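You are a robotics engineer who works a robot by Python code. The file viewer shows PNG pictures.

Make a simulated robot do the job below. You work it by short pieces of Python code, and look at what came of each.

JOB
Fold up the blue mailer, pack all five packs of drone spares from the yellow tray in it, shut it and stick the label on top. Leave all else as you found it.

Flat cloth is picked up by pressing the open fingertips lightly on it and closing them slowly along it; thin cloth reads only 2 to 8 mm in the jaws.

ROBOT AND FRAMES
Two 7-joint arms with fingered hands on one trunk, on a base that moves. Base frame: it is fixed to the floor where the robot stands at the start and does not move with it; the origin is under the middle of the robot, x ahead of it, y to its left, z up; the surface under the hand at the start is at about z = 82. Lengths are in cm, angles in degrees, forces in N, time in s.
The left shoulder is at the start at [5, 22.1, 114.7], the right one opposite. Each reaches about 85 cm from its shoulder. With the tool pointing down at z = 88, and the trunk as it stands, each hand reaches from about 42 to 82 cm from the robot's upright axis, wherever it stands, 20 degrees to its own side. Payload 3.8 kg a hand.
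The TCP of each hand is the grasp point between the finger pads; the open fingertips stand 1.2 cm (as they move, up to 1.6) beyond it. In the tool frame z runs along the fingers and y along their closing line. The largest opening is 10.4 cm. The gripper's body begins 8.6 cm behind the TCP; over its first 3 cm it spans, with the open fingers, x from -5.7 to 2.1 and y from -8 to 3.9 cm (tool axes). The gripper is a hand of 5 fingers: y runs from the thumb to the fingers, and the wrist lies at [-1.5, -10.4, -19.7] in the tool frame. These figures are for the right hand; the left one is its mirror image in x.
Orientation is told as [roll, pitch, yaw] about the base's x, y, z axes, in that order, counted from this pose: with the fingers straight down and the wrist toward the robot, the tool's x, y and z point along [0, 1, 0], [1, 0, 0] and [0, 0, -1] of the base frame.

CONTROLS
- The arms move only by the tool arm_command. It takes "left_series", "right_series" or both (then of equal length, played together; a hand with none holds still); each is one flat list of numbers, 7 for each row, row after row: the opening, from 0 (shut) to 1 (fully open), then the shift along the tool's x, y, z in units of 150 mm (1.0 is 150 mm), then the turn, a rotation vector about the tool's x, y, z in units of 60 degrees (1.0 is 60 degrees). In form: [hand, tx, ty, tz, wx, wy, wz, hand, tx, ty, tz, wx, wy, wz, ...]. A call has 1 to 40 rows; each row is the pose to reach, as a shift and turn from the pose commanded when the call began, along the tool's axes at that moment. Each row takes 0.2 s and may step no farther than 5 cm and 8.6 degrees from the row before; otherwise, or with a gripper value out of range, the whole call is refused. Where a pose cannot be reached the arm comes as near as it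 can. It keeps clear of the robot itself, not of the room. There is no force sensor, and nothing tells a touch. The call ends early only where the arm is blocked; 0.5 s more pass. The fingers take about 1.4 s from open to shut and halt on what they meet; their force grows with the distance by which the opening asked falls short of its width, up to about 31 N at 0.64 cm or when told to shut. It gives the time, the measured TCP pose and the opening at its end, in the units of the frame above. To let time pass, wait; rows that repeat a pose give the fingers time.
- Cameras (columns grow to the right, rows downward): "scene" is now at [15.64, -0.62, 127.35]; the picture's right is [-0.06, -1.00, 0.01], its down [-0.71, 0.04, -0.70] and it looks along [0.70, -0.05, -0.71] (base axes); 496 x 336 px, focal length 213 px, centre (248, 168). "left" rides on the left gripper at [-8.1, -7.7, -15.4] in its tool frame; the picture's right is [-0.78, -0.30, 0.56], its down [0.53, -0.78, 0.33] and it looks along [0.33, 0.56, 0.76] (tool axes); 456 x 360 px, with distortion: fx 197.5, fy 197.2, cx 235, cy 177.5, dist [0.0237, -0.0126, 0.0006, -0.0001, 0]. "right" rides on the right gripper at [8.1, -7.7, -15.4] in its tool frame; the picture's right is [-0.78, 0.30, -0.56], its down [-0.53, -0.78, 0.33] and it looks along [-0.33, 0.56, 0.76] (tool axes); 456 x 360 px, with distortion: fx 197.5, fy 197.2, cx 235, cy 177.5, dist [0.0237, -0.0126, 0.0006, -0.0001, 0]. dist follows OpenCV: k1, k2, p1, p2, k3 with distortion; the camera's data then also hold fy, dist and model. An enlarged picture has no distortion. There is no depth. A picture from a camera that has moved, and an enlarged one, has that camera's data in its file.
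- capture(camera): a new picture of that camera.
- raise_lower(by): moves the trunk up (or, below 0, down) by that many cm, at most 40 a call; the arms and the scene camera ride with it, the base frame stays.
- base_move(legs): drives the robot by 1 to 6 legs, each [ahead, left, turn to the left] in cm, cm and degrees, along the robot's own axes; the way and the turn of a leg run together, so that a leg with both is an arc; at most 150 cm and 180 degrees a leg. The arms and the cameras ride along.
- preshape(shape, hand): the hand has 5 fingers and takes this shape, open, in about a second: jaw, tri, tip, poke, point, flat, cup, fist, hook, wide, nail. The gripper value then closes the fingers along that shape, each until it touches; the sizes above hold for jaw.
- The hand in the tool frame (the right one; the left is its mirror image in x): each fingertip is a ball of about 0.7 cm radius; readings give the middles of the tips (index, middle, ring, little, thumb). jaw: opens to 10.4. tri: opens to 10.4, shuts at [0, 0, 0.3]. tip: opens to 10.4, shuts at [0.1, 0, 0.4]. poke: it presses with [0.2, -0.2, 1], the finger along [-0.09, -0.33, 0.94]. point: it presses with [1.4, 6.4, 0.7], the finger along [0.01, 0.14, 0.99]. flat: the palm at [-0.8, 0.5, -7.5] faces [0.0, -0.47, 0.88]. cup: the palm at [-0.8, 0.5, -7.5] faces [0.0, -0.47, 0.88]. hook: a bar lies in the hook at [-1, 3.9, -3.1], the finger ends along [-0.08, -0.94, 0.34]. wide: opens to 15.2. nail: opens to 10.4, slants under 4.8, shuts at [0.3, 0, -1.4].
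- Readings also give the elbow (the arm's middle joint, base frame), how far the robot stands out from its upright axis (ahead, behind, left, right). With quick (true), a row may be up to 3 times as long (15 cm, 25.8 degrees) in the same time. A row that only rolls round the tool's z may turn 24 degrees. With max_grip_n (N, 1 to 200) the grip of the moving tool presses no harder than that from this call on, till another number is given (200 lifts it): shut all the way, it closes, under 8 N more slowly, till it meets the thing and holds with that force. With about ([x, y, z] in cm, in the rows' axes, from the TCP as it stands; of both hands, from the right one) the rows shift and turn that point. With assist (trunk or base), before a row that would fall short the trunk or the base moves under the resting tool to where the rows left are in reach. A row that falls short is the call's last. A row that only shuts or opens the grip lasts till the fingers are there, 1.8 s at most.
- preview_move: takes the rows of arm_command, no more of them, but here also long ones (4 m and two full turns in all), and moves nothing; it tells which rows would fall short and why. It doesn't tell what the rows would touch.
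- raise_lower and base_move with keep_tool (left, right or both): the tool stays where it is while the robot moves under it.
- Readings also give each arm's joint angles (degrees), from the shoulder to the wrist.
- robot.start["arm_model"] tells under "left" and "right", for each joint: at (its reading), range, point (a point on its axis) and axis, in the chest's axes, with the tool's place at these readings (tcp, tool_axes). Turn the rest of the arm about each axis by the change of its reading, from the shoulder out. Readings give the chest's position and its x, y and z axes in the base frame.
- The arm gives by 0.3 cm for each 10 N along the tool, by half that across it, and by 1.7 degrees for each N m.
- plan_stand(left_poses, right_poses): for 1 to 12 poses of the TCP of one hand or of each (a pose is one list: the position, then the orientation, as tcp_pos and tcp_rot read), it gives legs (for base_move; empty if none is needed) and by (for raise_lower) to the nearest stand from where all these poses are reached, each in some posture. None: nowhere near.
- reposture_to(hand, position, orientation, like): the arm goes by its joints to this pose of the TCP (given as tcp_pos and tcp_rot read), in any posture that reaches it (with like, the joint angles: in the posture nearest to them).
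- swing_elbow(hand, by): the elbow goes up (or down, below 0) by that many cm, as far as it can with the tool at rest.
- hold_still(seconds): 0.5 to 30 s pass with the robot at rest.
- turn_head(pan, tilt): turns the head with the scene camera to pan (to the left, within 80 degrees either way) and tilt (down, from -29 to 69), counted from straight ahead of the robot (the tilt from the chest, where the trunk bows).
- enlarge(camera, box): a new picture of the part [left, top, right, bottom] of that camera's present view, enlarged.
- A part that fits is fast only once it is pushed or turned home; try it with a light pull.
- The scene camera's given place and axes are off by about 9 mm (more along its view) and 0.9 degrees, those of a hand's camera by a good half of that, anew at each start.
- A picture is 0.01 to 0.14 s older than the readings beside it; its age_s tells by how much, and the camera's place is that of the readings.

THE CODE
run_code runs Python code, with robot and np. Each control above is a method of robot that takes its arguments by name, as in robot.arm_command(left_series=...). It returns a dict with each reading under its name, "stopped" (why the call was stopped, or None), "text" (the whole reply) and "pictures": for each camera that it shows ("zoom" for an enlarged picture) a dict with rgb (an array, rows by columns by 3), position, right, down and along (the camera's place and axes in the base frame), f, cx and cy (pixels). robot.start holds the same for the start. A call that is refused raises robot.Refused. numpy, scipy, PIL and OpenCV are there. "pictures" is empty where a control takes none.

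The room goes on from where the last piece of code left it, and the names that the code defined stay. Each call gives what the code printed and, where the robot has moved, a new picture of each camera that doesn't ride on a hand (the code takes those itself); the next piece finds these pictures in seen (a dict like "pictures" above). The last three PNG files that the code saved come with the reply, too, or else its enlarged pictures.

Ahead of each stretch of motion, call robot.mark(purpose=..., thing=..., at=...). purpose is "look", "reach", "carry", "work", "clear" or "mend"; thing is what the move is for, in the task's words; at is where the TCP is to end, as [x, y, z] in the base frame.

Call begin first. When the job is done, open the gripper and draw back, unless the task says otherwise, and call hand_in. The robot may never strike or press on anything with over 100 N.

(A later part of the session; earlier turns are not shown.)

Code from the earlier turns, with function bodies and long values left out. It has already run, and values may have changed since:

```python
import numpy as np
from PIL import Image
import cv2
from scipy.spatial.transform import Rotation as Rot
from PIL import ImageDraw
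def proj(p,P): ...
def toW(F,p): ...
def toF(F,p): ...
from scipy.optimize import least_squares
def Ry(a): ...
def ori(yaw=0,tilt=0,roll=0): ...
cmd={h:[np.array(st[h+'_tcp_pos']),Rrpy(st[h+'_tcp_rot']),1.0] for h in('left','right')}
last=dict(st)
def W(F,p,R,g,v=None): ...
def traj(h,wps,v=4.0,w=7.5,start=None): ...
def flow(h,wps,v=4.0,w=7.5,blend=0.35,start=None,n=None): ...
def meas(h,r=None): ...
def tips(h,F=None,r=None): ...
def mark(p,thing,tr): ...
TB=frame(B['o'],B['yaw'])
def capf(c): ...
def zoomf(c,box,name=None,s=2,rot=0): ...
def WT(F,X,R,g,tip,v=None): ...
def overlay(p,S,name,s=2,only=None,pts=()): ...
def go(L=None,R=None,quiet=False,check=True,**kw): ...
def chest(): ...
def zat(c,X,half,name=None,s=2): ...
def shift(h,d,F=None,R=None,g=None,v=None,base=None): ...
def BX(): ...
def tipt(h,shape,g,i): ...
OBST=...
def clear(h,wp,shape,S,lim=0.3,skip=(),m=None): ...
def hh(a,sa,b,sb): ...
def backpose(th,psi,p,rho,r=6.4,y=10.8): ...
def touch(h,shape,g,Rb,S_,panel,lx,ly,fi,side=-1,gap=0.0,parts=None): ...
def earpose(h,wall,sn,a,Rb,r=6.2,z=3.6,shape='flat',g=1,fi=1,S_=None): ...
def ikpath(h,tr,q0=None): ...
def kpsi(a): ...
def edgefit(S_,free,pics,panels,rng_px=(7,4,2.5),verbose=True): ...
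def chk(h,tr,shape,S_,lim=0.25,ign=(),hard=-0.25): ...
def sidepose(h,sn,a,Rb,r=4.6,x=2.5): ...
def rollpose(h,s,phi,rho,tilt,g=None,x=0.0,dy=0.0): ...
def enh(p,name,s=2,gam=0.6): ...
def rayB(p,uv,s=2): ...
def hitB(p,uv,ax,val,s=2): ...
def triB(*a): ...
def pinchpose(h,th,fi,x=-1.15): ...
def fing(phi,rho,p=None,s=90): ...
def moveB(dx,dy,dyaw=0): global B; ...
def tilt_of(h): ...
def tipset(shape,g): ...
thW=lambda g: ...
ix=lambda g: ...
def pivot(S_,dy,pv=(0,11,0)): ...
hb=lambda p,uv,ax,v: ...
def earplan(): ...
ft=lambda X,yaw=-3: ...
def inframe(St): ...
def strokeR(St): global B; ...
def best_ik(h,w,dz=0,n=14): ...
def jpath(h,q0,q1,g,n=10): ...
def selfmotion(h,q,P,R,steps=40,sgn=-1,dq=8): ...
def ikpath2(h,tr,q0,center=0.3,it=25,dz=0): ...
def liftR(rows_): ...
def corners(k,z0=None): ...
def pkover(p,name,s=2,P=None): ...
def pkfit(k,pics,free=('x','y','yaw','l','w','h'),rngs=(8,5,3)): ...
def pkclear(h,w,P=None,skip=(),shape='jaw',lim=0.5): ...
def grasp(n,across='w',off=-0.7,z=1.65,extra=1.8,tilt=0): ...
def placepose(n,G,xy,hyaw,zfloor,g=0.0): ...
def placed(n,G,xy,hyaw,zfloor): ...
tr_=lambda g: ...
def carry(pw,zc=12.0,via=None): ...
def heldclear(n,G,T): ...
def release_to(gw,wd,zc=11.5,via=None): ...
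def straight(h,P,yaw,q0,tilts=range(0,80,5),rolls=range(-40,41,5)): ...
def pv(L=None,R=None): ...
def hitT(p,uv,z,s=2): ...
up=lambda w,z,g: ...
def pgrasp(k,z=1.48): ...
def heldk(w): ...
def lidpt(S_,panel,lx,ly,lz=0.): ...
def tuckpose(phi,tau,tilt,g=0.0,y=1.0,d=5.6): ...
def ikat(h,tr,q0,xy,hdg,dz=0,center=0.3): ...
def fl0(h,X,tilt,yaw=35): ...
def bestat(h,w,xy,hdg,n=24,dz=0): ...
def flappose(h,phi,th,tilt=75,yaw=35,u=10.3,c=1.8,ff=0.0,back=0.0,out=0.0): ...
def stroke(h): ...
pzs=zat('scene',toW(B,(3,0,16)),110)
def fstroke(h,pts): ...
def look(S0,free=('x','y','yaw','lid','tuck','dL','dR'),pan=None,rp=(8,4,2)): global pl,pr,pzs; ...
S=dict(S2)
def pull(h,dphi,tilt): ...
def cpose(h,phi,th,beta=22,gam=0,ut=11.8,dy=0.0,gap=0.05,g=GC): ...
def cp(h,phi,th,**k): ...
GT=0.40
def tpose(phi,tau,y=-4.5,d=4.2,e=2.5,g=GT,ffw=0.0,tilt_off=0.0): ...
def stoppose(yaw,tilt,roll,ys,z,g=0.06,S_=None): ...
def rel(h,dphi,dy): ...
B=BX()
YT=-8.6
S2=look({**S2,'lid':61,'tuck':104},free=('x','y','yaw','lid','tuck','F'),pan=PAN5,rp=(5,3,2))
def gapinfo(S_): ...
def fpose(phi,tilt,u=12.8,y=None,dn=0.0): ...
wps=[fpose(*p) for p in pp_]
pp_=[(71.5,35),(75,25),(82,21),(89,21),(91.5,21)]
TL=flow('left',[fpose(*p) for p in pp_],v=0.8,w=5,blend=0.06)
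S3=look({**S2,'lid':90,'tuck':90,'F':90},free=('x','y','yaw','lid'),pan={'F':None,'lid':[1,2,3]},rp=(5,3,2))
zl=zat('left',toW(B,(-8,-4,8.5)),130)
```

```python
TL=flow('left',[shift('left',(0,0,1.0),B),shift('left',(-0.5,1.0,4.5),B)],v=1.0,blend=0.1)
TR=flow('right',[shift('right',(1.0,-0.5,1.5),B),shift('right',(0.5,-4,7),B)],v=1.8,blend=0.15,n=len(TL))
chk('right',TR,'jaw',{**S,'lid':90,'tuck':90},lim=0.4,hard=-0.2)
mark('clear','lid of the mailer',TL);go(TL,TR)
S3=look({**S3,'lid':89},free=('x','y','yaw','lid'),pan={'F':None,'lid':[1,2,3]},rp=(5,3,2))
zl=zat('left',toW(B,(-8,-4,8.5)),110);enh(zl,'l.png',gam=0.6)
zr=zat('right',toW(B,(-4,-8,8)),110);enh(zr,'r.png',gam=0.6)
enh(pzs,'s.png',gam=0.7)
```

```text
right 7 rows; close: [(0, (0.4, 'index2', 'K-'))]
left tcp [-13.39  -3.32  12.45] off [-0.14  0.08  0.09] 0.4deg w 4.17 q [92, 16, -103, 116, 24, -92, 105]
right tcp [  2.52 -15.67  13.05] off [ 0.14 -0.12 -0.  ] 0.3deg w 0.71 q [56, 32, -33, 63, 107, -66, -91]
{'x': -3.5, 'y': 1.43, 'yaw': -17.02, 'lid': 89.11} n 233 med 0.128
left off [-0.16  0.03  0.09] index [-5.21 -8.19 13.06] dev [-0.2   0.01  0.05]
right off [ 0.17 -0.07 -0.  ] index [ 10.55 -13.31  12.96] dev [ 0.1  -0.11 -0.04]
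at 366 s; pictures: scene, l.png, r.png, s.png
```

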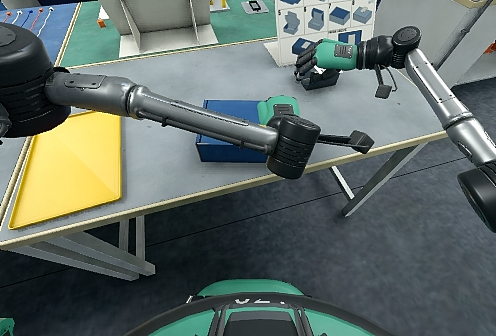

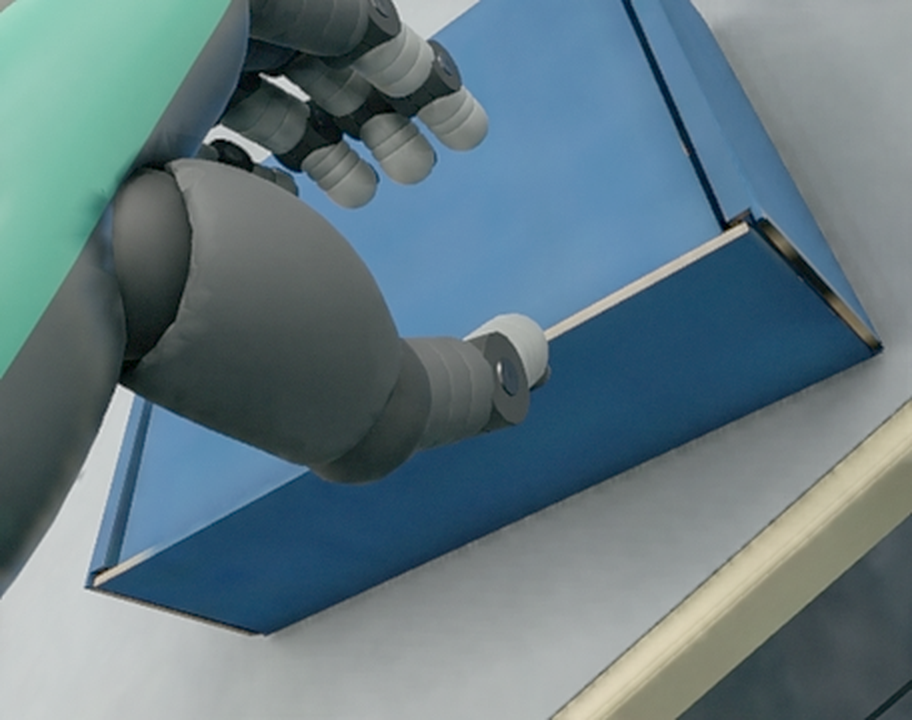

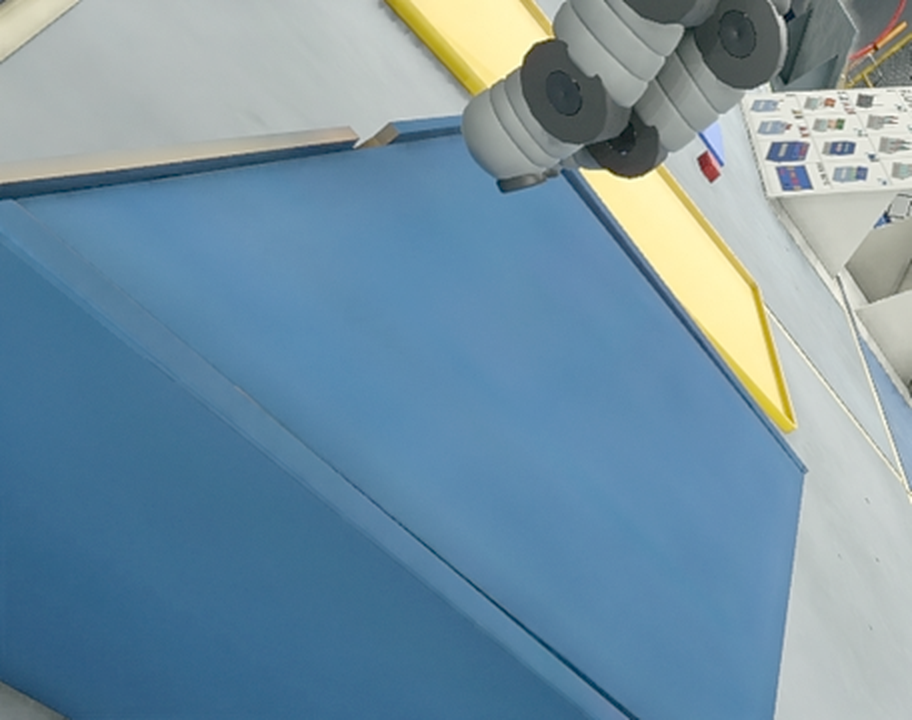

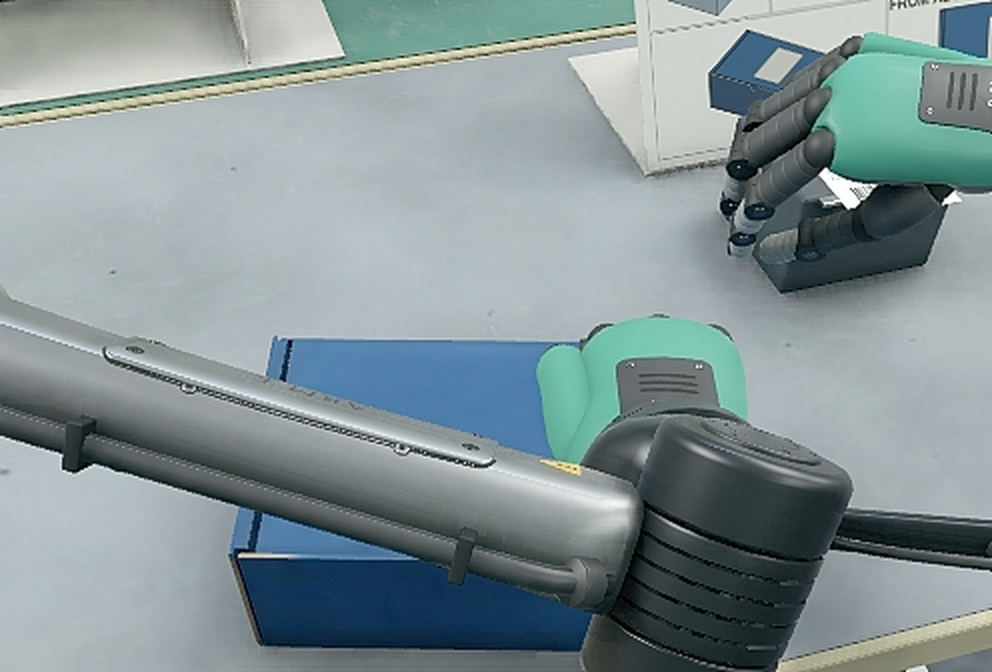

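```python
S.update(x=-3.45,y=1.45,yaw=-17.1,lid=91,tuck=90,dL=89,dR=89);B=BX()
gpre=W(TB,(6.3,-30.7,7.7),ori(0,60),0.3)[:3]
TR=flow('right',[W(TB,(3,-23,12.5),ori(25,48,-6),0.2)[:3],gpre],v=2.5,w=7,blend=0.3)
lw=W(B,(1.5,13,13.5),ori(-60,25),0.06)[:3]
TL=flow('left',[W(B,(-3,2,14.5),ori(-25,22),0.2)[:3],lw],v=2.5,w=7,blend=0.3,n=len(TR))
chk('right',TR,'jaw',S,lim=0.8,hard=-9);chk('left',TL,'jaw',S,lim=0.8,hard=-9)
gg=W(TB,(10.7,-30.7,7.5),ori(0,60),0.3)[:3];pl_=W(B,(-5,-1,9.6),ori(0,50),0)[:3]
K=traj('right',[gg,W(TB,(6,-30.7,12),ori(0,60),0)[:3],(pl_[0]+[0,0,5],pl_[1],0),pl_],v=5,start=TR[-1])
print(len(TR),len(TL),len(K),pv(None,TR+K));print(pv(TL))
print(ikpath2('right',TR[2::3]+K,last['right_joint angles'],center=0.1))
```

```text
right 12 rows; close: []
left 12 rows; close: []
12 12 12 right hand would fall short: row 21, 22, 23, 24 (row 21: the arm would meet the other arm; short by 2.1 cm and 1.0 degrees; another posture of the arm reaches the last pose; with assist the robot look
every row is in reach
[(0.0, 52, [44, 29, -18, 69, 100, -60, -84]), (0.0, 48, [34, 25, -6, 75, 95, -50, -76]), (0.0, 38, [30, 15, 6, 71, 94, -39, -84]), (0.0, 27, [33, 4, 18, 62, 99, -35, -102]), (0.0, 25, [46, 2, 26, 44, 98, -38, -113]), (0.0, 27, [38, 4, 19, 59, 95, -35, -100]), (0.0, 30, [31, 7, 14, 71, 93, -31, -88]), (0.0, 35, [22, 12, 3, 84, 85, -19, -72]), (0.0, 34, [16, 11, -1, 95, 55, -14, -42]), (0.0, 26, [11, 3, -1, 103, 31, -17, -26]), (0.0, 22, [6, -1, -5, 110, 7, -19, -8]), (0.0, 21, [1, -2, -12, 116, -18, -22, 14]), (0.0, 24, [1, 3, -23, 120, -42, -31, 39]), (0.0, 22, [4, 9, -36, 122, -53, -46, 52]), (0.0, 22, [8, 10, -46, 122, -59, -58, 57]), (0.0, 28, [8, 14, -49, 116, -64, -56, 68])]
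at 366 s; pictures: scene
```

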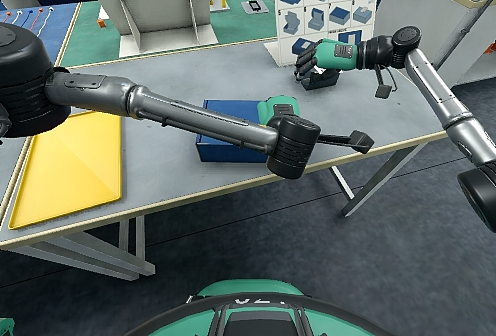

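```python
mark('reach','label',TR);go(TL,TR)
zr=zat('right',toW(TB,(13,-30.7,7.4)),80);enh(zr,'r.png',gam=0.8)
zs=zat('scene',toW(TB,(13,-30.7,7.4)),32);enh(zs,'s.png',gam=0.8)
zb=zoomf('scene',[275,15,385,89]);enh(zb,'b.png',gam=0.9)
```

```text
left tcp [ 1.72 13.4  13.35] off [-0.09 -0.04 -0.15] 0.1deg w 0.54 q [124, 48, -145, 96, 24, 24, 70]
right tcp [  6.21 -30.66   7.64] off [-0.09  0.04 -0.06] 0.3deg w 3.12 q [32, 15, 1, 61, 123, -26, -109]
at 370 s; pictures: scene, r.png, s.png, b.png
```

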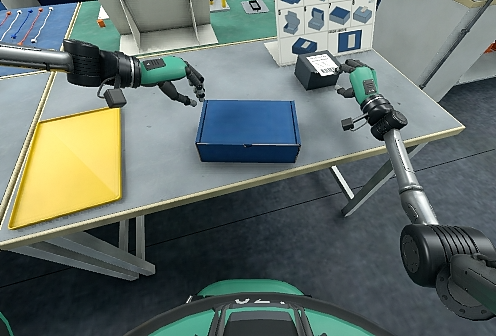

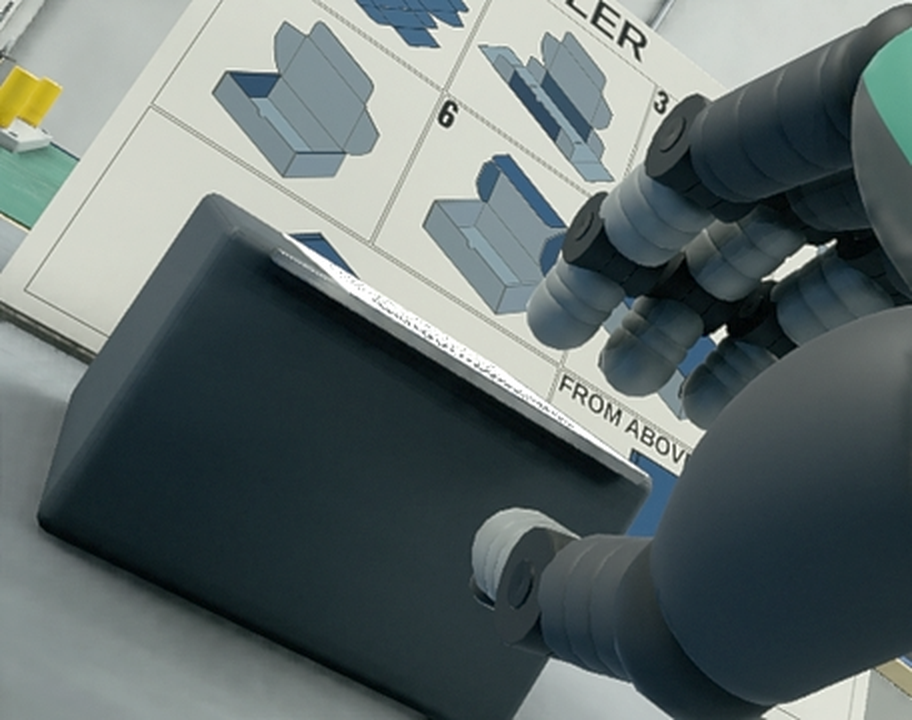

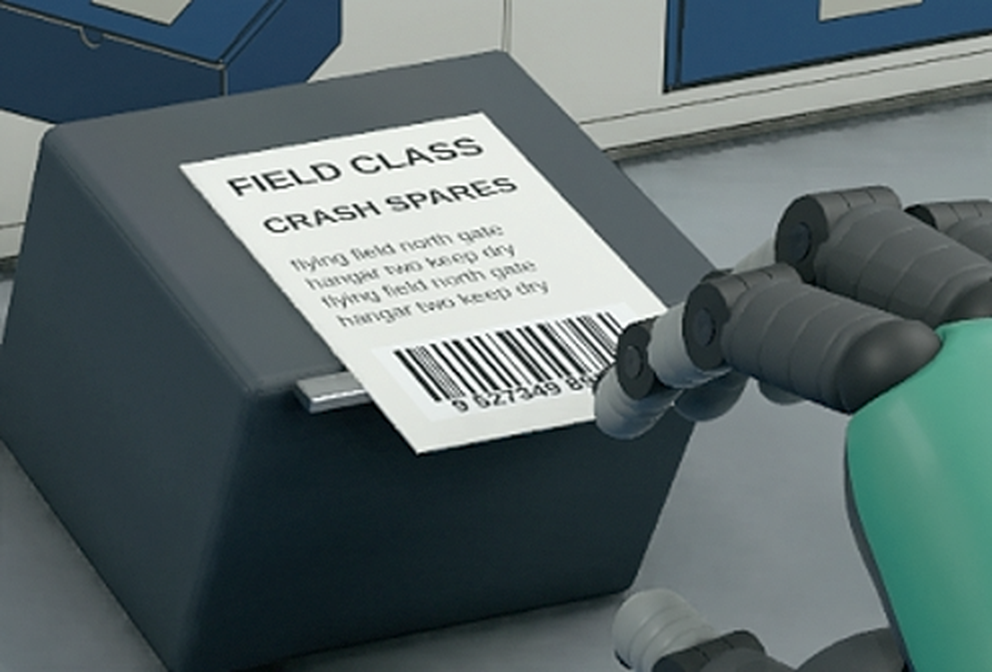

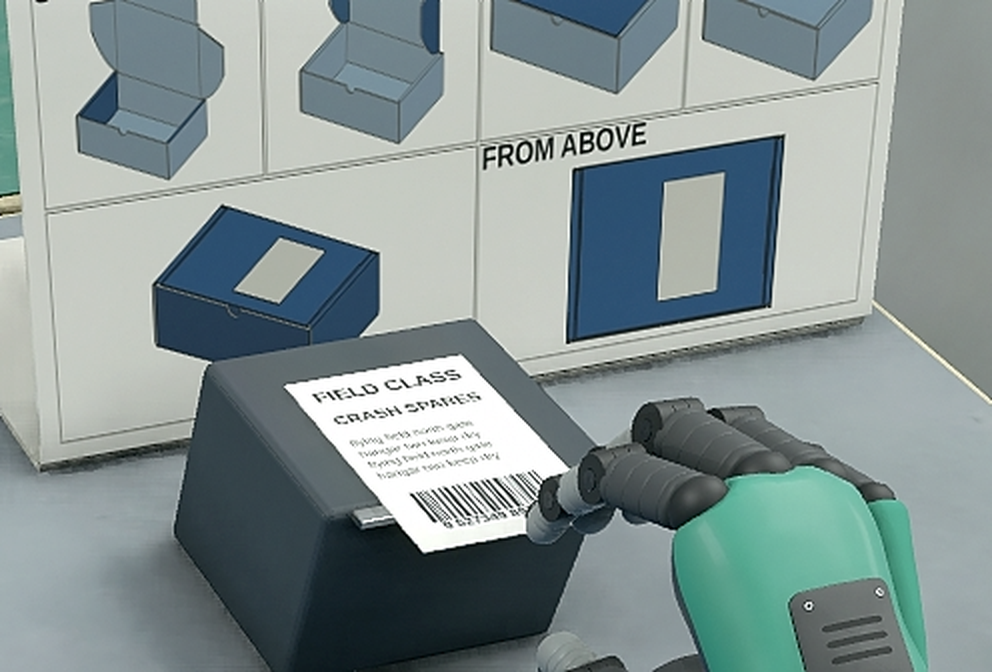

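```python
H_=cv2.getPerspectiveTransform(np.float32([(573,170),(785,135),(772,307),(567,343)]),np.float32([(8.3,12.82),(8.3,-12.82),(-8.3,-12.82),(-8.3,12.82)]))
print(cv2.perspectiveTransform(np.float32([[(664,181),(725,171),(718,291),(658,301)]]),H_).round(2))
for z in(7.3,7.5):
    print([hitT(zs,uv,z).round(2).tolist() for uv in[(180,164),(484,112),(418,454),(595,421),(312,412),(298,381)]])
z2=zat('right',toW(TB,(10.5,-30.7,7.4)),48);enh(z2,'r.png',gam=0.7)
for X in[(9.9,-26.85,7.4),(9.9,-34.6,7.4),(21.4,-26.85,7.4),(21.4,-34.6,7.4)]:print(X,(proj(z2,toW(TB,X))*2).round())
zl=zat('left',toW(TB,(14,-30.7,7.4)),35);enh(zl,'l.png',gam=0.8)
for X in[(9.9,-26.85,7.4),(9.9,-34.6,7.4),(21.4,-26.85,7.4),(21.4,-34.6,7.4)]:print(X,(proj(zl,toW(TB,X))*2).round())
print(toF(TB,z2['position']).round(1))
```

```text
[[[ 5.85  1.73]
  [ 5.83 -5.7 ]
  [-5.74 -5.79]
  [-5.7   1.69]]]
[[21.54, -27.04, 7.3], [21.59, -34.69, 7.3], [9.97, -27.05, 7.3], [9.98, -31.16, 7.3], [11.95, -25.61, 7.3], [13.06, -25.83, 7.3]]
[[21.22, -26.84, 7.5], [21.27, -34.46, 7.5], [9.7, -26.85, 7.5], [9.72, -30.94, 7.5], [11.68, -25.42, 7.5], [12.78, -25.63, 7.5]]
(9.9, -26.85, 7.4) [207. 211.]
(9.9, -34.6, 7.4) [718. 525.]
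(21.4, -26.85, 7.4) [111. 115.]
(21.4, -34.6, 7.4) [469. 338.]
(9.9, -26.85, 7.4) [585. 346.]
(9.9, -34.6, 7.4) [619. 196.]
(21.4, -26.85, 7.4) [201. 612.]
(21.4, -34.6, 7.4) [265. 452.]
[-11.4 -22.5   8.4]
at 370 s; pictures: r.png, l.png
```

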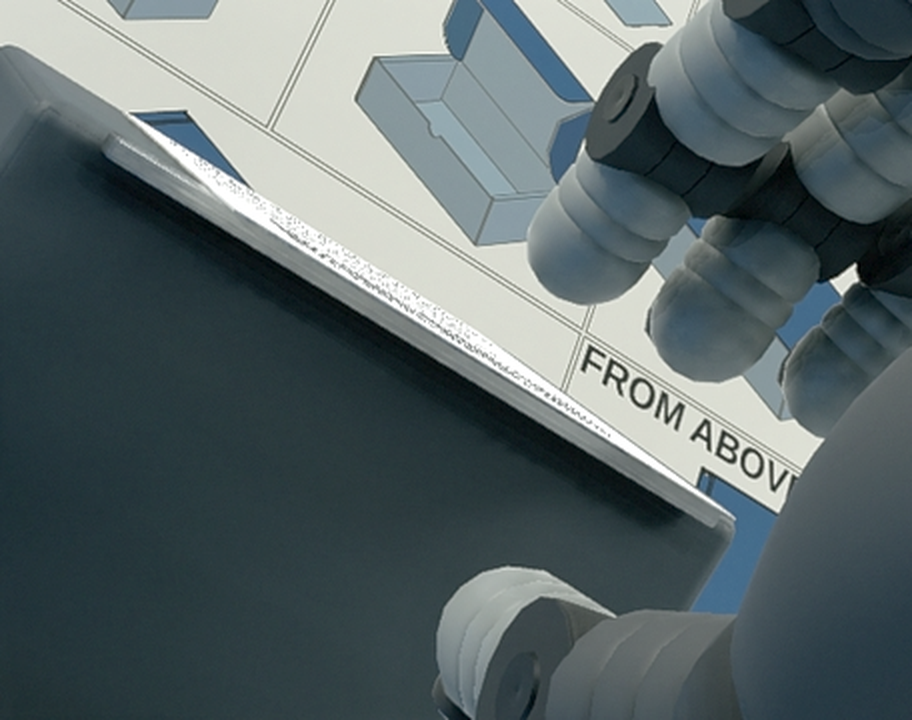

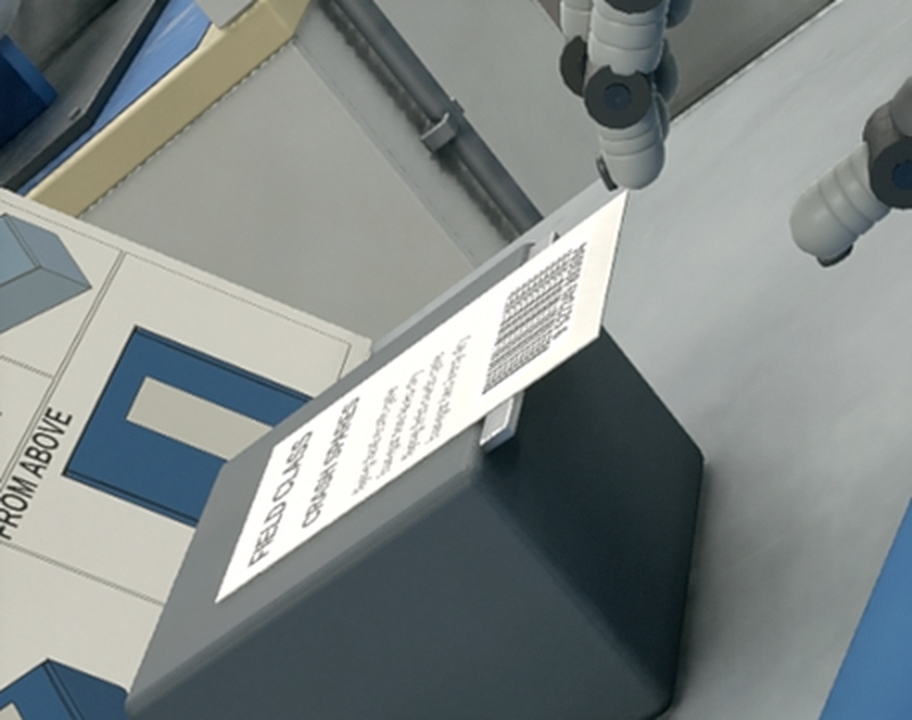

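```python
def triT(*a):
    X,e=triB(*a);return toF(TB,toW(B,X)).round(2),e
print('FL',triT((zs,(418,454)),(zl,(599,336)),(z2,(228,207))))
print('FR',triT((zl,(627,192)),(z2,(735,518))))
print('BL',triT((zs,(180,164)),(zl,(217,601)),(z2,(131,114))))
print('BR',triT((zs,(484,112)),(zl,(273,447))))
print('bar',triT((zs,(312,408)),(zl,(512,436))))
print(tips('right',TB).round(2))
print([(proj(zl,toW(TB,x))*2).round() for x in tips('right',TB)[[0,4]]],[(proj(z2,toW(TB,x))*2).round() for x in tips('right',TB)[[0,1,4]]])
for tl in(60,70,80):
    R_=ori(0,tl);print(tl,[(R_@tipt('right','jaw',g,i)).round(2).tolist() for g in(0.2,0.0) for i in(0,1,2,4)])
```

```text
FL (array([  9.58, -26.89,   7.51]), array([0.1 , 0.12, 0.1 ]))
FR (array([  9.65, -34.56,   7.49]), array([0.11, 0.11]))
BL (array([ 21.04, -26.95,   7.5 ]), array([0.19, 0.17, 0.17]))
BR (array([ 21.02, -34.33,   7.54]), array([0.1, 0.1]))
bar (array([ 12.07, -25.71,   7.16]), array([0.12, 0.12]))
[[  7.64 -29.98   9.27]
 [  7.64 -31.71   9.3 ]
 [  7.38 -33.41   9.61]
 [  6.41 -34.92  10.42]
 [  5.24 -30.71   5.48]]
[array([630., 156.]), array([824., 216.])] [array([573., 244.]), array([694., 321.]), array([504., 654.])]
60 [[1.2, 0.6, 1.32], [1.22, -1.1, 1.31], [0.92, -2.72, 1.59], [-0.68, 0.0, -1.73], [0.7, 0.6, 0.41], [0.7, -1.1, 0.41], [0.4, -2.7, 0.69], [-0.14, 0.0, -0.84]]
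70 [[0.95, 0.6, 1.51], [0.97, -1.1, 1.5], [0.63, -2.72, 1.73], [-0.37, 0.0, -1.82], [0.62, 0.6, 0.52], [0.62, -1.1, 0.52], [0.27, -2.7, 0.75], [0.01, 0.0, -0.85]]
80 [[0.68, 0.6, 1.65], [0.7, -1.1, 1.64], [0.32, -2.72, 1.81], [-0.04, 0.0, -1.86], [0.52, 0.6, 0.62], [0.52, -1.1, 0.62], [0.14, -2.7, 0.79], [0.16, 0.0, -0.84]]
at 370 s; pictures: none, as the robot has not moved
```

```python
OBST['disp']=((12.8,-36.6,0),(23.7,-24.6,7.45));OBST['bar']=((11.85,-35.8,7.0),(13,-25.5,7.45));OBST.pop('label',None)
gg=W(TB,(10.8,-30.6,7.66),ori(0,62),0.2)[:3]
TR=flow('right',[gg],v=1.2,blend=0.1)
print([clear('right',w,'jaw',S,lim=0.5) for w in(TR[-1],(gg[0],gg[1],0.0))])
mark('reach','label',TR);go(None,TR+[(gg[0],gg[1],0.0)]*3,max_grip_n=10)
print(tips('right',TB).round(2))
zr=zat('right',toW(TB,(12,-30.7,7.4)),70);enh(zr,'r.png',gam=0.8)
zl=zat('left',toW(TB,(14,-30.7,7.4)),35);enh(zl,'l.png',gam=0.8)
```

```text
[[(0.9, 'middleT', 'bar')], [(0.1, 'middleT', 'bar'), (0.8, 'middleT', 'disp')]]
left tcp [ 1.71 13.43 13.34] off [-0.1  -0.01 -0.16] 0.1deg w 0.54 q [124, 48, -145, 96, 24, 24, 70]
right tcp [ 10.71 -30.6    7.63] off [-0.09  0.   -0.03] 0.2deg w 0.13 q [44, 9, 7, 42, 125, -33, -122]
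[[ 11.23 -29.99   8.01]
 [ 11.26 -31.72   8.1 ]
 [ 10.82 -33.34   8.05]
 [  9.71 -34.9    8.44]
 [ 10.56 -30.62   6.87]]
at 373 s; pictures: scene, r.png, l.png
```

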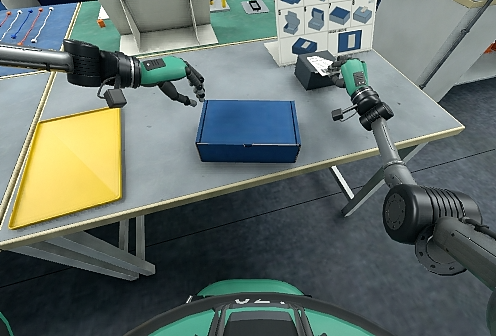

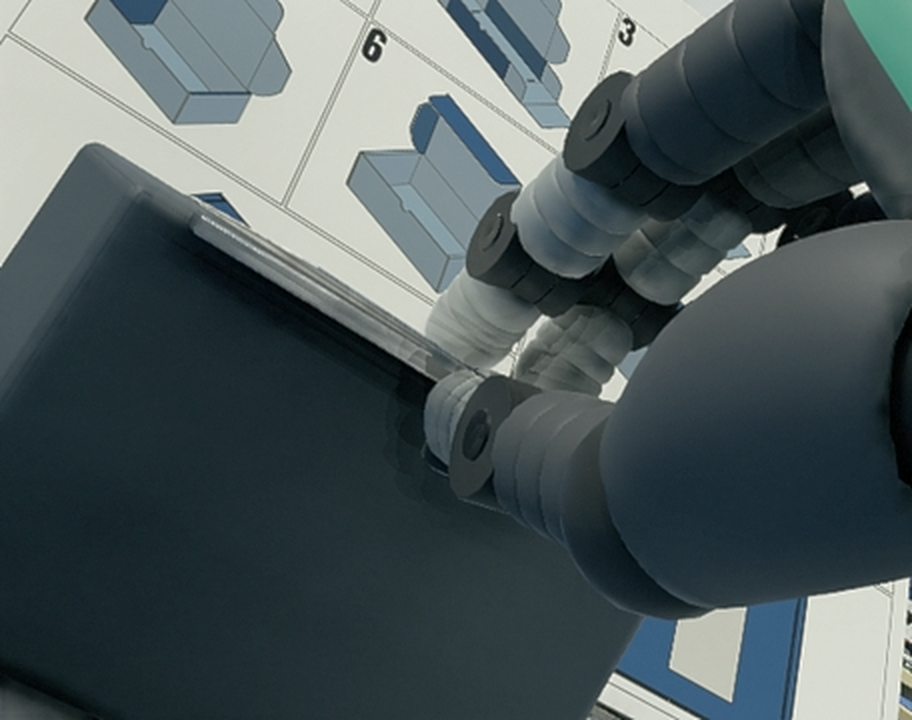

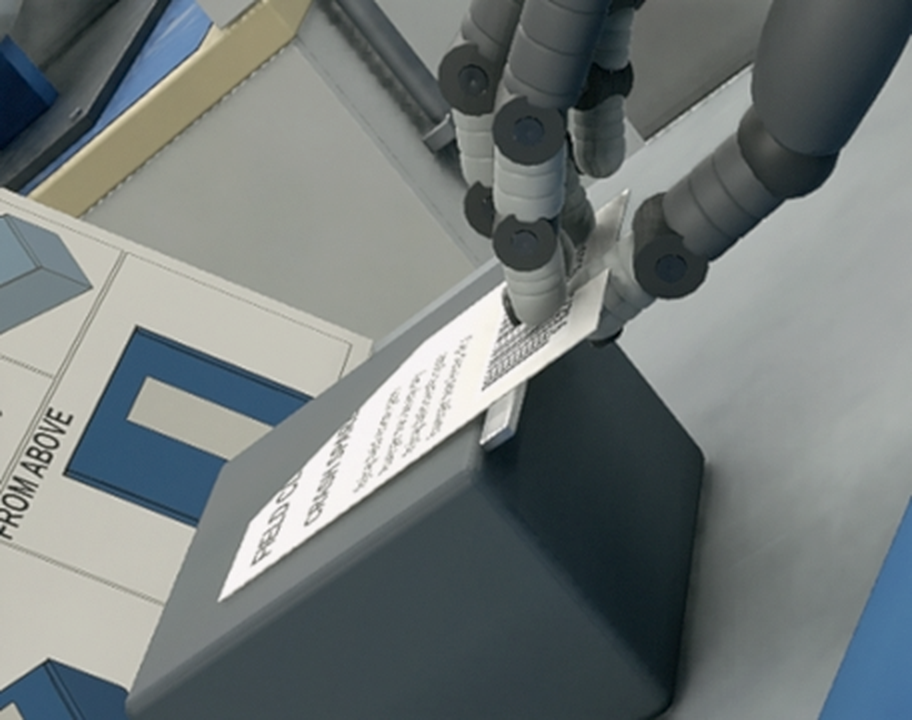

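```python
TR=flow('right',[W(TB,(10.2,-30.6,8.6),ori(0,65),0.0)[:3],W(TB,(7.5,-30.4,13.5),ori(0,78),0.0)[:3]],v=1.0,w=4,blend=0.1)
print(len(TR),[clear('right',w,'jaw',S,lim=1.0) for w in TR[::2]])
mark('carry','label',[W(B,(-4.6,-2,10),ori(0,60),0)]);go(None,TR)
print(tips('right',TB).round(2))
zr=zat('right',toW(TB,(12,-30.7,12)),110);enh(zr,'r.png',gam=0.8)
zl=zat('left',toW(TB,(12,-30.7,10)),45);enh(zl,'l.png',gam=0.8)
zs=zat('scene',toW(TB,(12,-30.7,11)),36);enh(zs,'s.png',gam=0.8)
```

```text
9 [[(0.4, 'middleT', 'bar')], [], [], [], []]
left tcp [ 1.72 13.41 13.34] off [-0.08 -0.02 -0.16] 0.1deg w 0.54 q [124, 48, -145, 96, 24, 24, 70]
right tcp [  7.61 -30.43  13.46] off [ 0.11 -0.03 -0.04] 0.2deg w 0.0 q [38, 5, 17, 52, 131, -44, -130]
[[  8.   -29.82  13.97]
 [  7.99 -31.51  13.87]
 [  7.72 -33.1   13.78]
 [  6.43 -34.74  13.96]
 [  7.72 -30.34  12.93]]
at 375 s; pictures: scene, r.png, l.png, s.png
```

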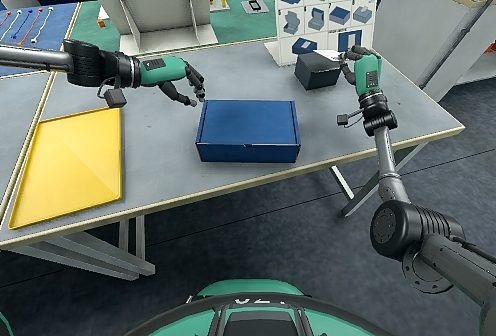

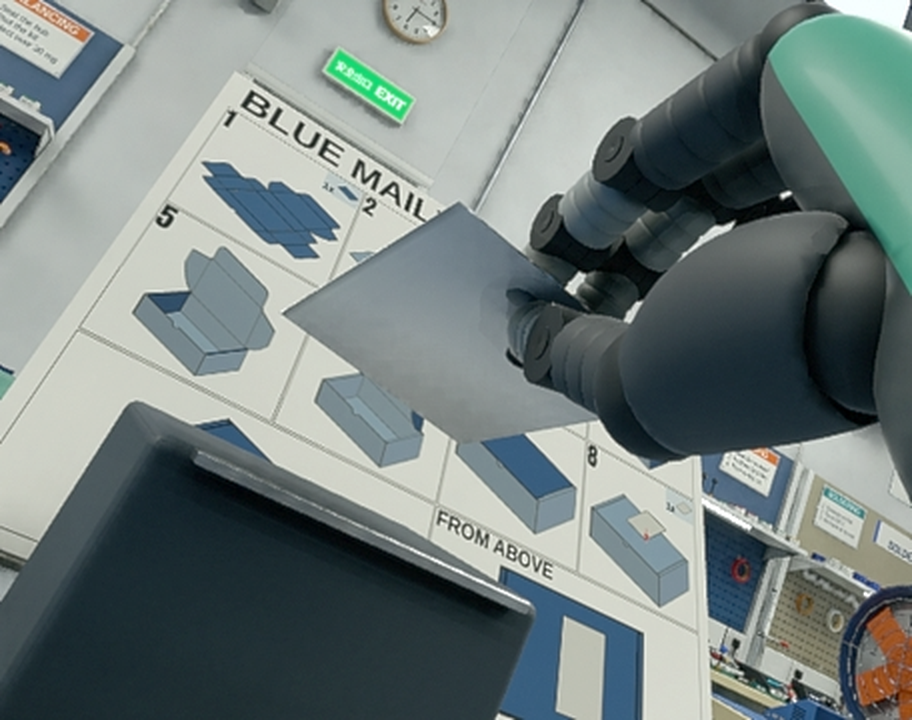

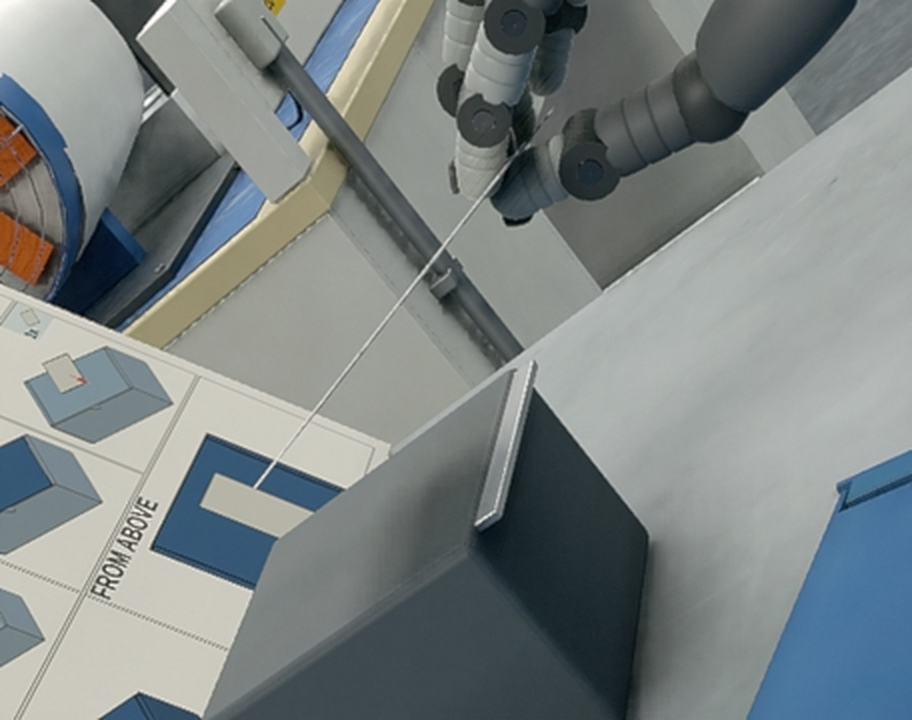

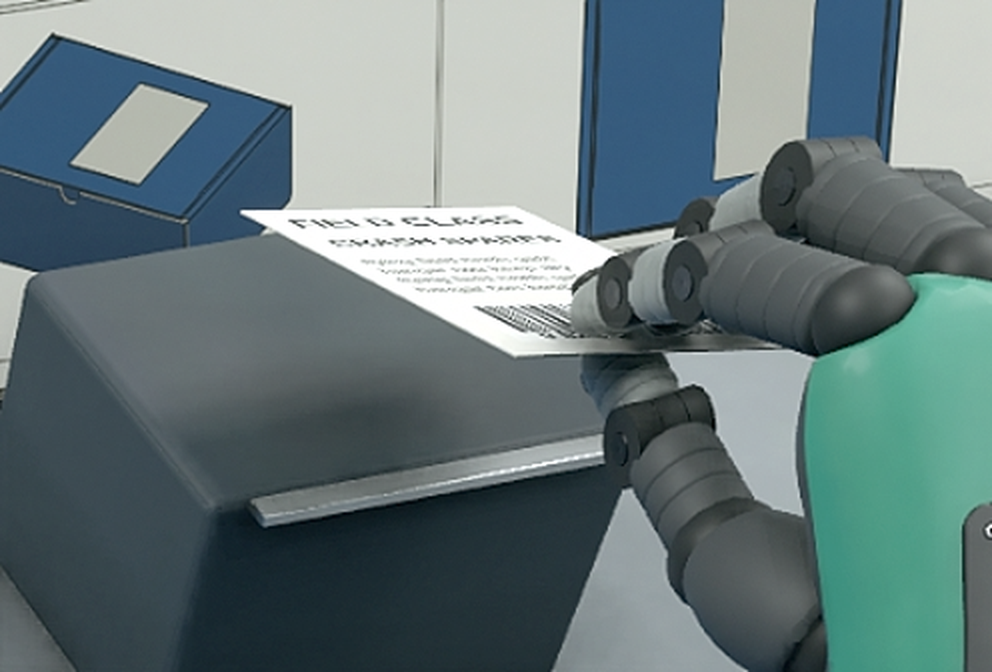

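```python
LC={'BL':(5.73,3.82,0),'BR':(5.73,-3.82,0),'FL':(-5.73,3.82,0),'FR':(-5.73,-3.82,0)}
def labfit(obs,x0):
    def r_(x):
        Rl=Rot.from_rotvec(x[3:]).as_matrix()
        return np.concatenate([(proj(p,toW(TB,x[:3]+Rl@np.array(LC[k])))*2-uv)*np.linalg.norm(toW(TB,x[:3])-p['position'])/p['f']/2 for p,k,uv in obs])
    q=least_squares(r_,x0);print('res',np.abs(q.fun).max().round(2));return q.x[:3],Rot.from_rotvec(q.x[3:])
lc,lR=labfit([(zs,'BL',(240,210)),(zs,'BR',(520,207)),(zs,'FL',(513,356)),(zr,'BL',(284,313)),(zr,'FL',(460,202)),(zr,'BR',(470,445)),(zl,'BL',(255,488)),(zl,'FR',(547,115))],[12,-30.6,12,0,0.2,0])
print(lc.round(2),lR.as_euler('xyz',degrees=True).round(1))
P0,R0=meas('right');lp=R0.T@(toW(TB,lc)-P0);lM=R0.T@TB['R']@lR.as_matrix()
print('in tool',lp.round(2),lM.round(2));print('tips in label',((tips('right',TB)-lc)@lR.as_matrix()).round(2))
pzs=zat('scene',toW(B,(0,0,6)),65);pl=capf('left')
S3=edgefit(S,['x','y','yaw'],[pzs,pl],{'F':[0,1,7,8] if 0 else None,'lid':[0,1,3]},rng_px=(5,3,2))
overlay(pzs,S3,'s.png',only=('F','lid','pL','pR'));overlay(pl,S3,'l.png',only=('F','lid','pL','pR'))
```

```text
res 0.3
[ 12.34 -30.73  12.33] [ 7.3 12.7  0.6]
in tool [-0.28 -0.12  4.86] [[ 0.01  0.99 -0.12]
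 [-0.01  0.12  0.99]
 [ 1.   -0.01  0.01]]
tips in label [[-4.58  1.03  0.53]
 [-4.59 -0.66  0.63]
 [-4.85 -2.26  0.69]
 [-6.16 -3.88  0.78]
 [-4.63  0.38 -0.48]]
{'x': -3.45, 'y': 1.53, 'yaw': -17.5} n 234 med 0.065
at 375 s; pictures: s.png, l.png
```

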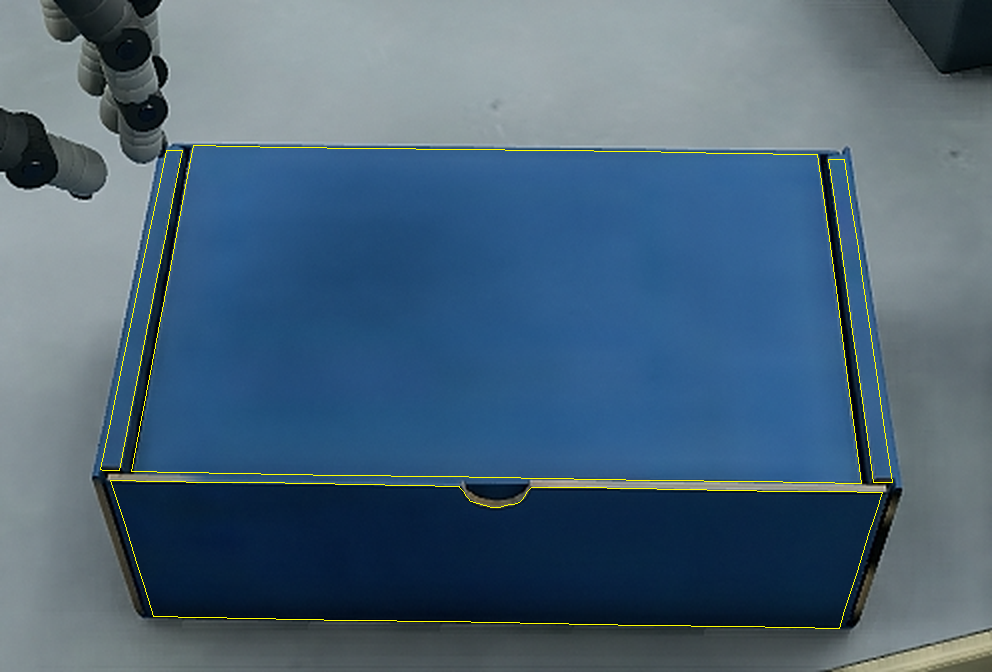

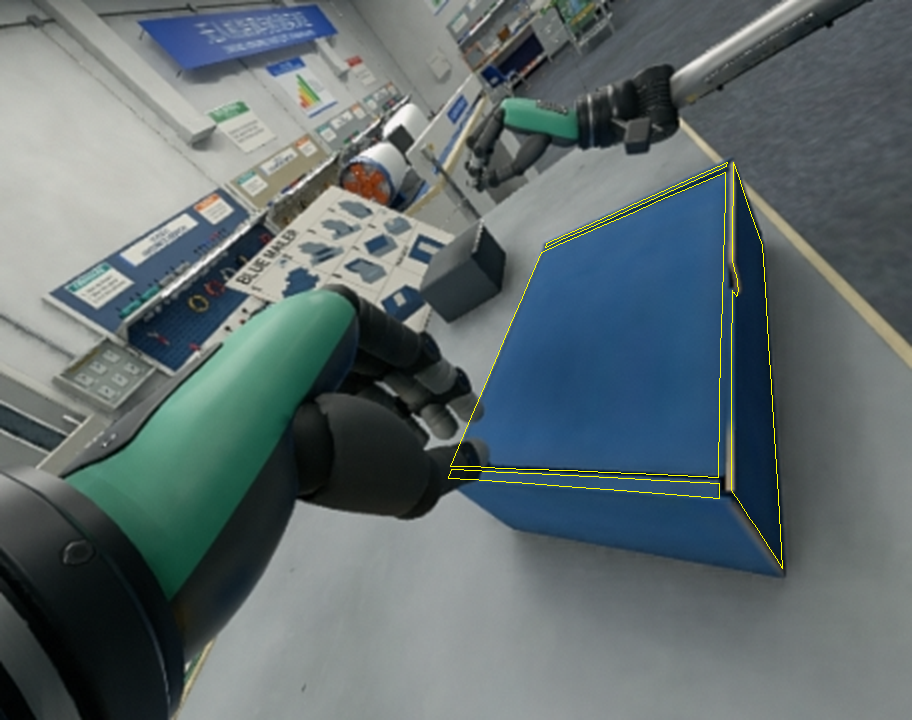

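```python
S.update(x=-3.45,y=1.5,yaw=-17.4,lid=91);B=BX()
ZL=float(lidpt(S,'lid',2.5,0,-0.1)[2]);print('lid top',ZL,lidpt(S,'lid',14,0,-0.1)[2])
FE=np.array([5.8,-2.0,ZL+0.03])
def lay(p_hand,p_lab,dz=0,g=0.0,dx=0):
    """hand oriented as for a label pitched p_hand; pinch point where a label pitched p_lab (far edge on the lid) has it"""
    Rh=Ry(p_hand)@lM.T;pin_l=np.array([-4.62,0.38,0]);pin_t=lp+lM@pin_l
    X=FE+Ry(p_lab)@(pin_l-[5.73,0,0])+[dx,0,dz];return WT(B,X,Rh,g,pin_t)[:3]
for ph in(30,24,18):
    for pl2 in(10,12,14,16,18):
        c=clear('right',lay(ph,pl2,g=0.08),'jaw',S,lim=0.6)
        print(ph,pl2,c[:2],end=' | ')
    print()
c0=cmd['right']
TR=flow('right',[(c0[0]+TB['R']@[-3,4,1.5],c0[1],0.0),lay(20,20,dz=4,dx=-0.3),lay(23,23,dz=1.2)],v=3.0,w=5,blend=0.3)
TR2=flow('right',[lay(24,24),lay(24,19),lay(24,14.5)],v=0.6,blend=0.06,start=TR[-1])
print(len(TR),len(TR2),pv(None,TR+TR2));print(ikpath2('right',(TR+TR2)[::2],last['right_joint angles'],center=0.1))
chk('right',TR+TR2,'jaw',S,lim=0.6,hard=-9)
for i,w in enumerate(TR):
    X=toF(B,w[0]+(lp+np.array(list(LC.values()))@lM.T)@w[1].T);print(i,X[:,2].min().round(1),end='; ')
hold=WT(B,FE+Ry(14.5)@[-1.6,0.5,0.8],ori(-70,18),0.06,tipt('left','jaw',0.06,4))[:3]
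print(hh(hold,'jaw',TR2[-1],'jaw'),clear('left',hold,'jaw',S,lim=1.0),[toF(B,hold[0]+hold[1]@tipt('left','jaw',0.06,i)).round(2) for i in range(5)])
print(pv(traj('left',[hold])))
```

```text
lid top 7.941768763216558 7.907647626404042
30 10 [(-0.4, 'thumb2', 'lid-'), (-0.3, 'thumb2', 'tuck+')] | 30 12 [(-0.0, 'thumb2', 'lid-'), (0.0, 'thumb2', 'tuck+')] | 30 14 [(0.3, 'thumb2', 'lid-'), (0.4, 'thumb2', 'tuck+')] | 30 16 [] | 30 18 [] | 
24 10 [(-0.7, 'thumb2', 'lid-'), (-0.5, 'thumb1', 'F-')] | 24 12 [(-0.3, 'thumb2', 'lid-'), (-0.2, 'thumb1', 'F-')] | 24 14 [(0.0, 'thumb2', 'lid-'), (0.1, 'thumb1', 'F-')] | 24 16 [(0.4, 'thumb1', 'F-'), (0.4, 'thumb2', 'lid-')] | 24 18 [] | 
18 10 [(-1.0, 'thumb2', 'lid-'), (-0.9, 'thumb1', 'F-')] | 18 12 [(-0.7, 'thumb1', 'F-'), (-0.6, 'thumb2', 'lid-')] | 18 14 [(-0.4, 'thumb1', 'F-'), (-0.3, 'thumb2', 'lid-')] | 18 16 [(-0.0, 'thumb1', 'F-'), (0.1, 'thumb2', 'lid-')] | 18 18 [(0.3, 'thumb1', 'F+'), (0.4, 'thumb2', 'lid-')] | 
14 7 right hand would fall short: row 9, 10, 11, 12, 13, 14, 15, 16, 17, 18, 19, 20, 21 (row 9: the arm would meet the robot's body; short by 2.6 cm and 2.0 degrees; another posture of the arm reaches the 
[(0.0, 19, [39, -4, 32, 57, 110, -49, -122]), (0.0, 16, [26, -7, 23, 77, 112, -40, -117]), (0.0, 14, [15, -9, 13, 91, 114, -29, -120]), (0.0, 10, [5, -13, 5, 101, 115, -21, -126]), (0.0, 3, [-4, -20, -2, 109, 116, -16, -137]), (1.9, 0, [-13, -23, -10, 113, 126, -14, -159]), (6.6, 0, [-23, -23, -17, 114, 133, -16, -172]), (7.0, 0, [-24, -23, -16, 113, 133, -16, -172]), (7.0, 0, [-24, -23, -16, 112, 133, -16, -172]), (7.0, 0, [-24, -23, -15, 111, 134, -18, -172]), (7.1, 0, [-24, -23, -14, 110, 134, -19, -172])]
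right 21 rows; close: [(20, (0.4, 'thumb2', 'lid-'))]
0 10.9; 1 11.6; 2 12.0; 3 12.1; 4 12.0; 5 12.0; 6 12.0; 7 12.0; 8 12.0; 9 12.0; 10 12.0; 11 11.9; 12 10.3; 13 9.2; (5.7, 'thumb1', 'indexT') [(0.5, 'thumbT', 'lid-')] [array([ 4.59, -3.63,  9.71]), array([ 6.19, -3.05,  9.7 ]), array([ 7.69, -2.48, 10.11]), array([ 9.02, -1.75, 11.35]), array([ 4.45, -1.5 ,  9.15])]
every row is in reach
at 375 s; pictures: scene
```

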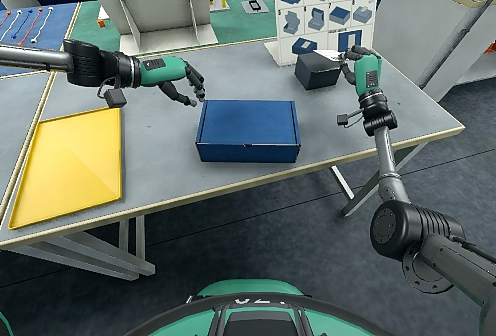

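```python
def mk(pc,pe,zv=17.5,pf=14.5):
    via=W(TB,(2.5,-22,zv),ori(-4,90-pc,-3),0.0)[:3]
    A=flow('right',[via,lay(pc,pc,dz=2.5,dx=-0.3),lay(pe,pe,dz=1.0)],v=3.0,w=5,blend=0.3)
    Bq=flow('right',[lay(pe,pe),lay(pe,(pe+pf)/2),lay(pe,pf)],v=0.7,blend=0.06,start=A[-1]);return A,Bq
for pc,pe in[(30,30),(36,30),(42,30),(36,36)]:
    A,Bq=mk(pc,pe);print(pc,pe,len(A),len(Bq),pv(None,A+Bq)[:150]);print('   ',[o[2] for o in ikpath2('right',(A+Bq)[2::3],last['right_joint angles'],center=0.1)])
print(best_ik('right',lay(30,14.5),0,20))
```

```text
30 30 14 7 every row is in reach
    [[23, 6, 7, 85, 102, -21, -95], [12, 0, 0, 107, 34, -19, -35], [1, -8, -9, 116, -1, -15, -13], [-13, -21, -20, 120, -41, -9, 8], [-21, -23, -21, 117, -44, 1, 1], [-22, -23, -20, 115, -21, 4, -20], [-22, -23, -20, 114, 3, 6, -42]]
36 30 16 7 every row is in reach
    [[26, 4, 10, 80, 104, -25, -99], [18, 6, 1, 103, 34, -26, -28], [9, 2, -9, 115, 0, -27, -2], [3, 2, -23, 121, -36, -32, 27], [1, 6, -39, 119, -71, -40, 58], [6, 13, -45, 116, -75, -46, 68], [7, 17, -48, 114, -77, -49, 74]]
42 30 18 7 every row is in reach
    [[27, 4, 11, 77, 104, -27, -99], [22, 10, 1, 97, 40, -26, -29], [16, 7, -7, 113, 6, -36, -1], [11, 8, -22, 121, -22, -42, 22], [10, 8, -39, 123, -47, -52, 41], [7, 14, -45, 117, -73, -47, 66], [9, 17, -48, 115, -74, -49, 71], [9, 19, -51, 114, -77, -52, 76]]
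36 36 15 9 every row is in reach
    [[25, 5, 10, 80, 103, -24, -98], [18, 6, 1, 104, 32, -26, -26], [8, 1, -9, 116, -3, -27, 0], [3, 2, -25, 122, -40, -33, 30], [5, 7, -40, 120, -60, -45, 50], [9, 13, -44, 119, -61, -50, 57], [9, 16, -47, 118, -64, -51, 63], [9, 17, -49, 117, -66, -52, 66]]
[(31, [5, 16, -47, 113, 100, 47, -105]), (31, [12, 21, -54, 113, -75, -55, 77])]
at 375 s; pictures: scene
```

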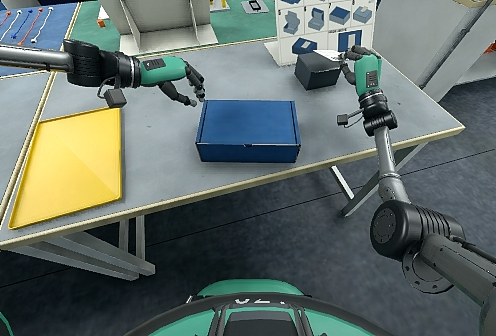

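```python
A,Bq=mk(38,30,zv=18.5)
for i,w in enumerate(A):
    X=toF(TB,w[0]+(lp+np.array(list(LC.values()))@lM.T)@w[1].T);print(i,X[:,2].min().round(1),end='; ')
assert all(toF(TB,w[0]+(lp+np.array(list(LC.values()))@lM.T)@w[1].T)[:,2].min()>8.7 for w in A)
chk('right',A+Bq,'jaw',S,lim=0.6,hard=0.1);print(pv(None,A+Bq))
mark('carry','label',Bq);go(None,A)
P0,R0=meas('right')
def labover(p,name,C):
    I=Image.fromarray(p['rgb']);I=I.resize((I.width*2,I.height*2),Image.LANCZOS);D=ImageDraw.Draw(I);uv=proj(p,C[[0,1,3,2,0]])*2;D.line([tuple(x) for x in uv],fill=(255,0,0),width=1);I.save(name)
C=P0+(lp+np.array(list(LC.values()))@lM.T)@R0.T;print(toF(B,C).round(2))
zs=zat('scene',toW(B,(0,-1,9)),55);zl=zat('left',toW(B,(0,-2,10)),110);zr=zat('right',toW(B,(1,-2,10)),110)
labover(zs,'s.png',C);labover(zl,'l.png',C);labover(zr,'r.png',C)
```

```text
0 10.7; 1 10.8; 2 10.9; 3 11.1; 4 11.3; 5 11.5; 6 11.5; 7 11.3; 8 11.2; 9 11.0; 10 10.9; 11 10.8; 12 10.6; 13 10.1; 14 9.3; 15 9.0; right 23 rows; close: []
every row is in reach
left tcp [ 1.72 13.4  13.34] off [-0.09 -0.04 -0.16] 0.1deg w 0.54 q [125, 48, -145, 96, 24, 24, 70]
right tcp [-7.16  0.96 14.26] off [-0.01  0.03 -0.02] 0.4deg w 0.0 q [32, 29, -68, 117, 120, 70, -102]
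[[ 5.75  1.9   8.92]
 [ 5.79 -5.74  8.9 ]
 [-4.15  1.84 14.69]
 [-4.12 -5.8  14.67]]
at 379 s; pictures: scene, s.png, l.png, r.png
```

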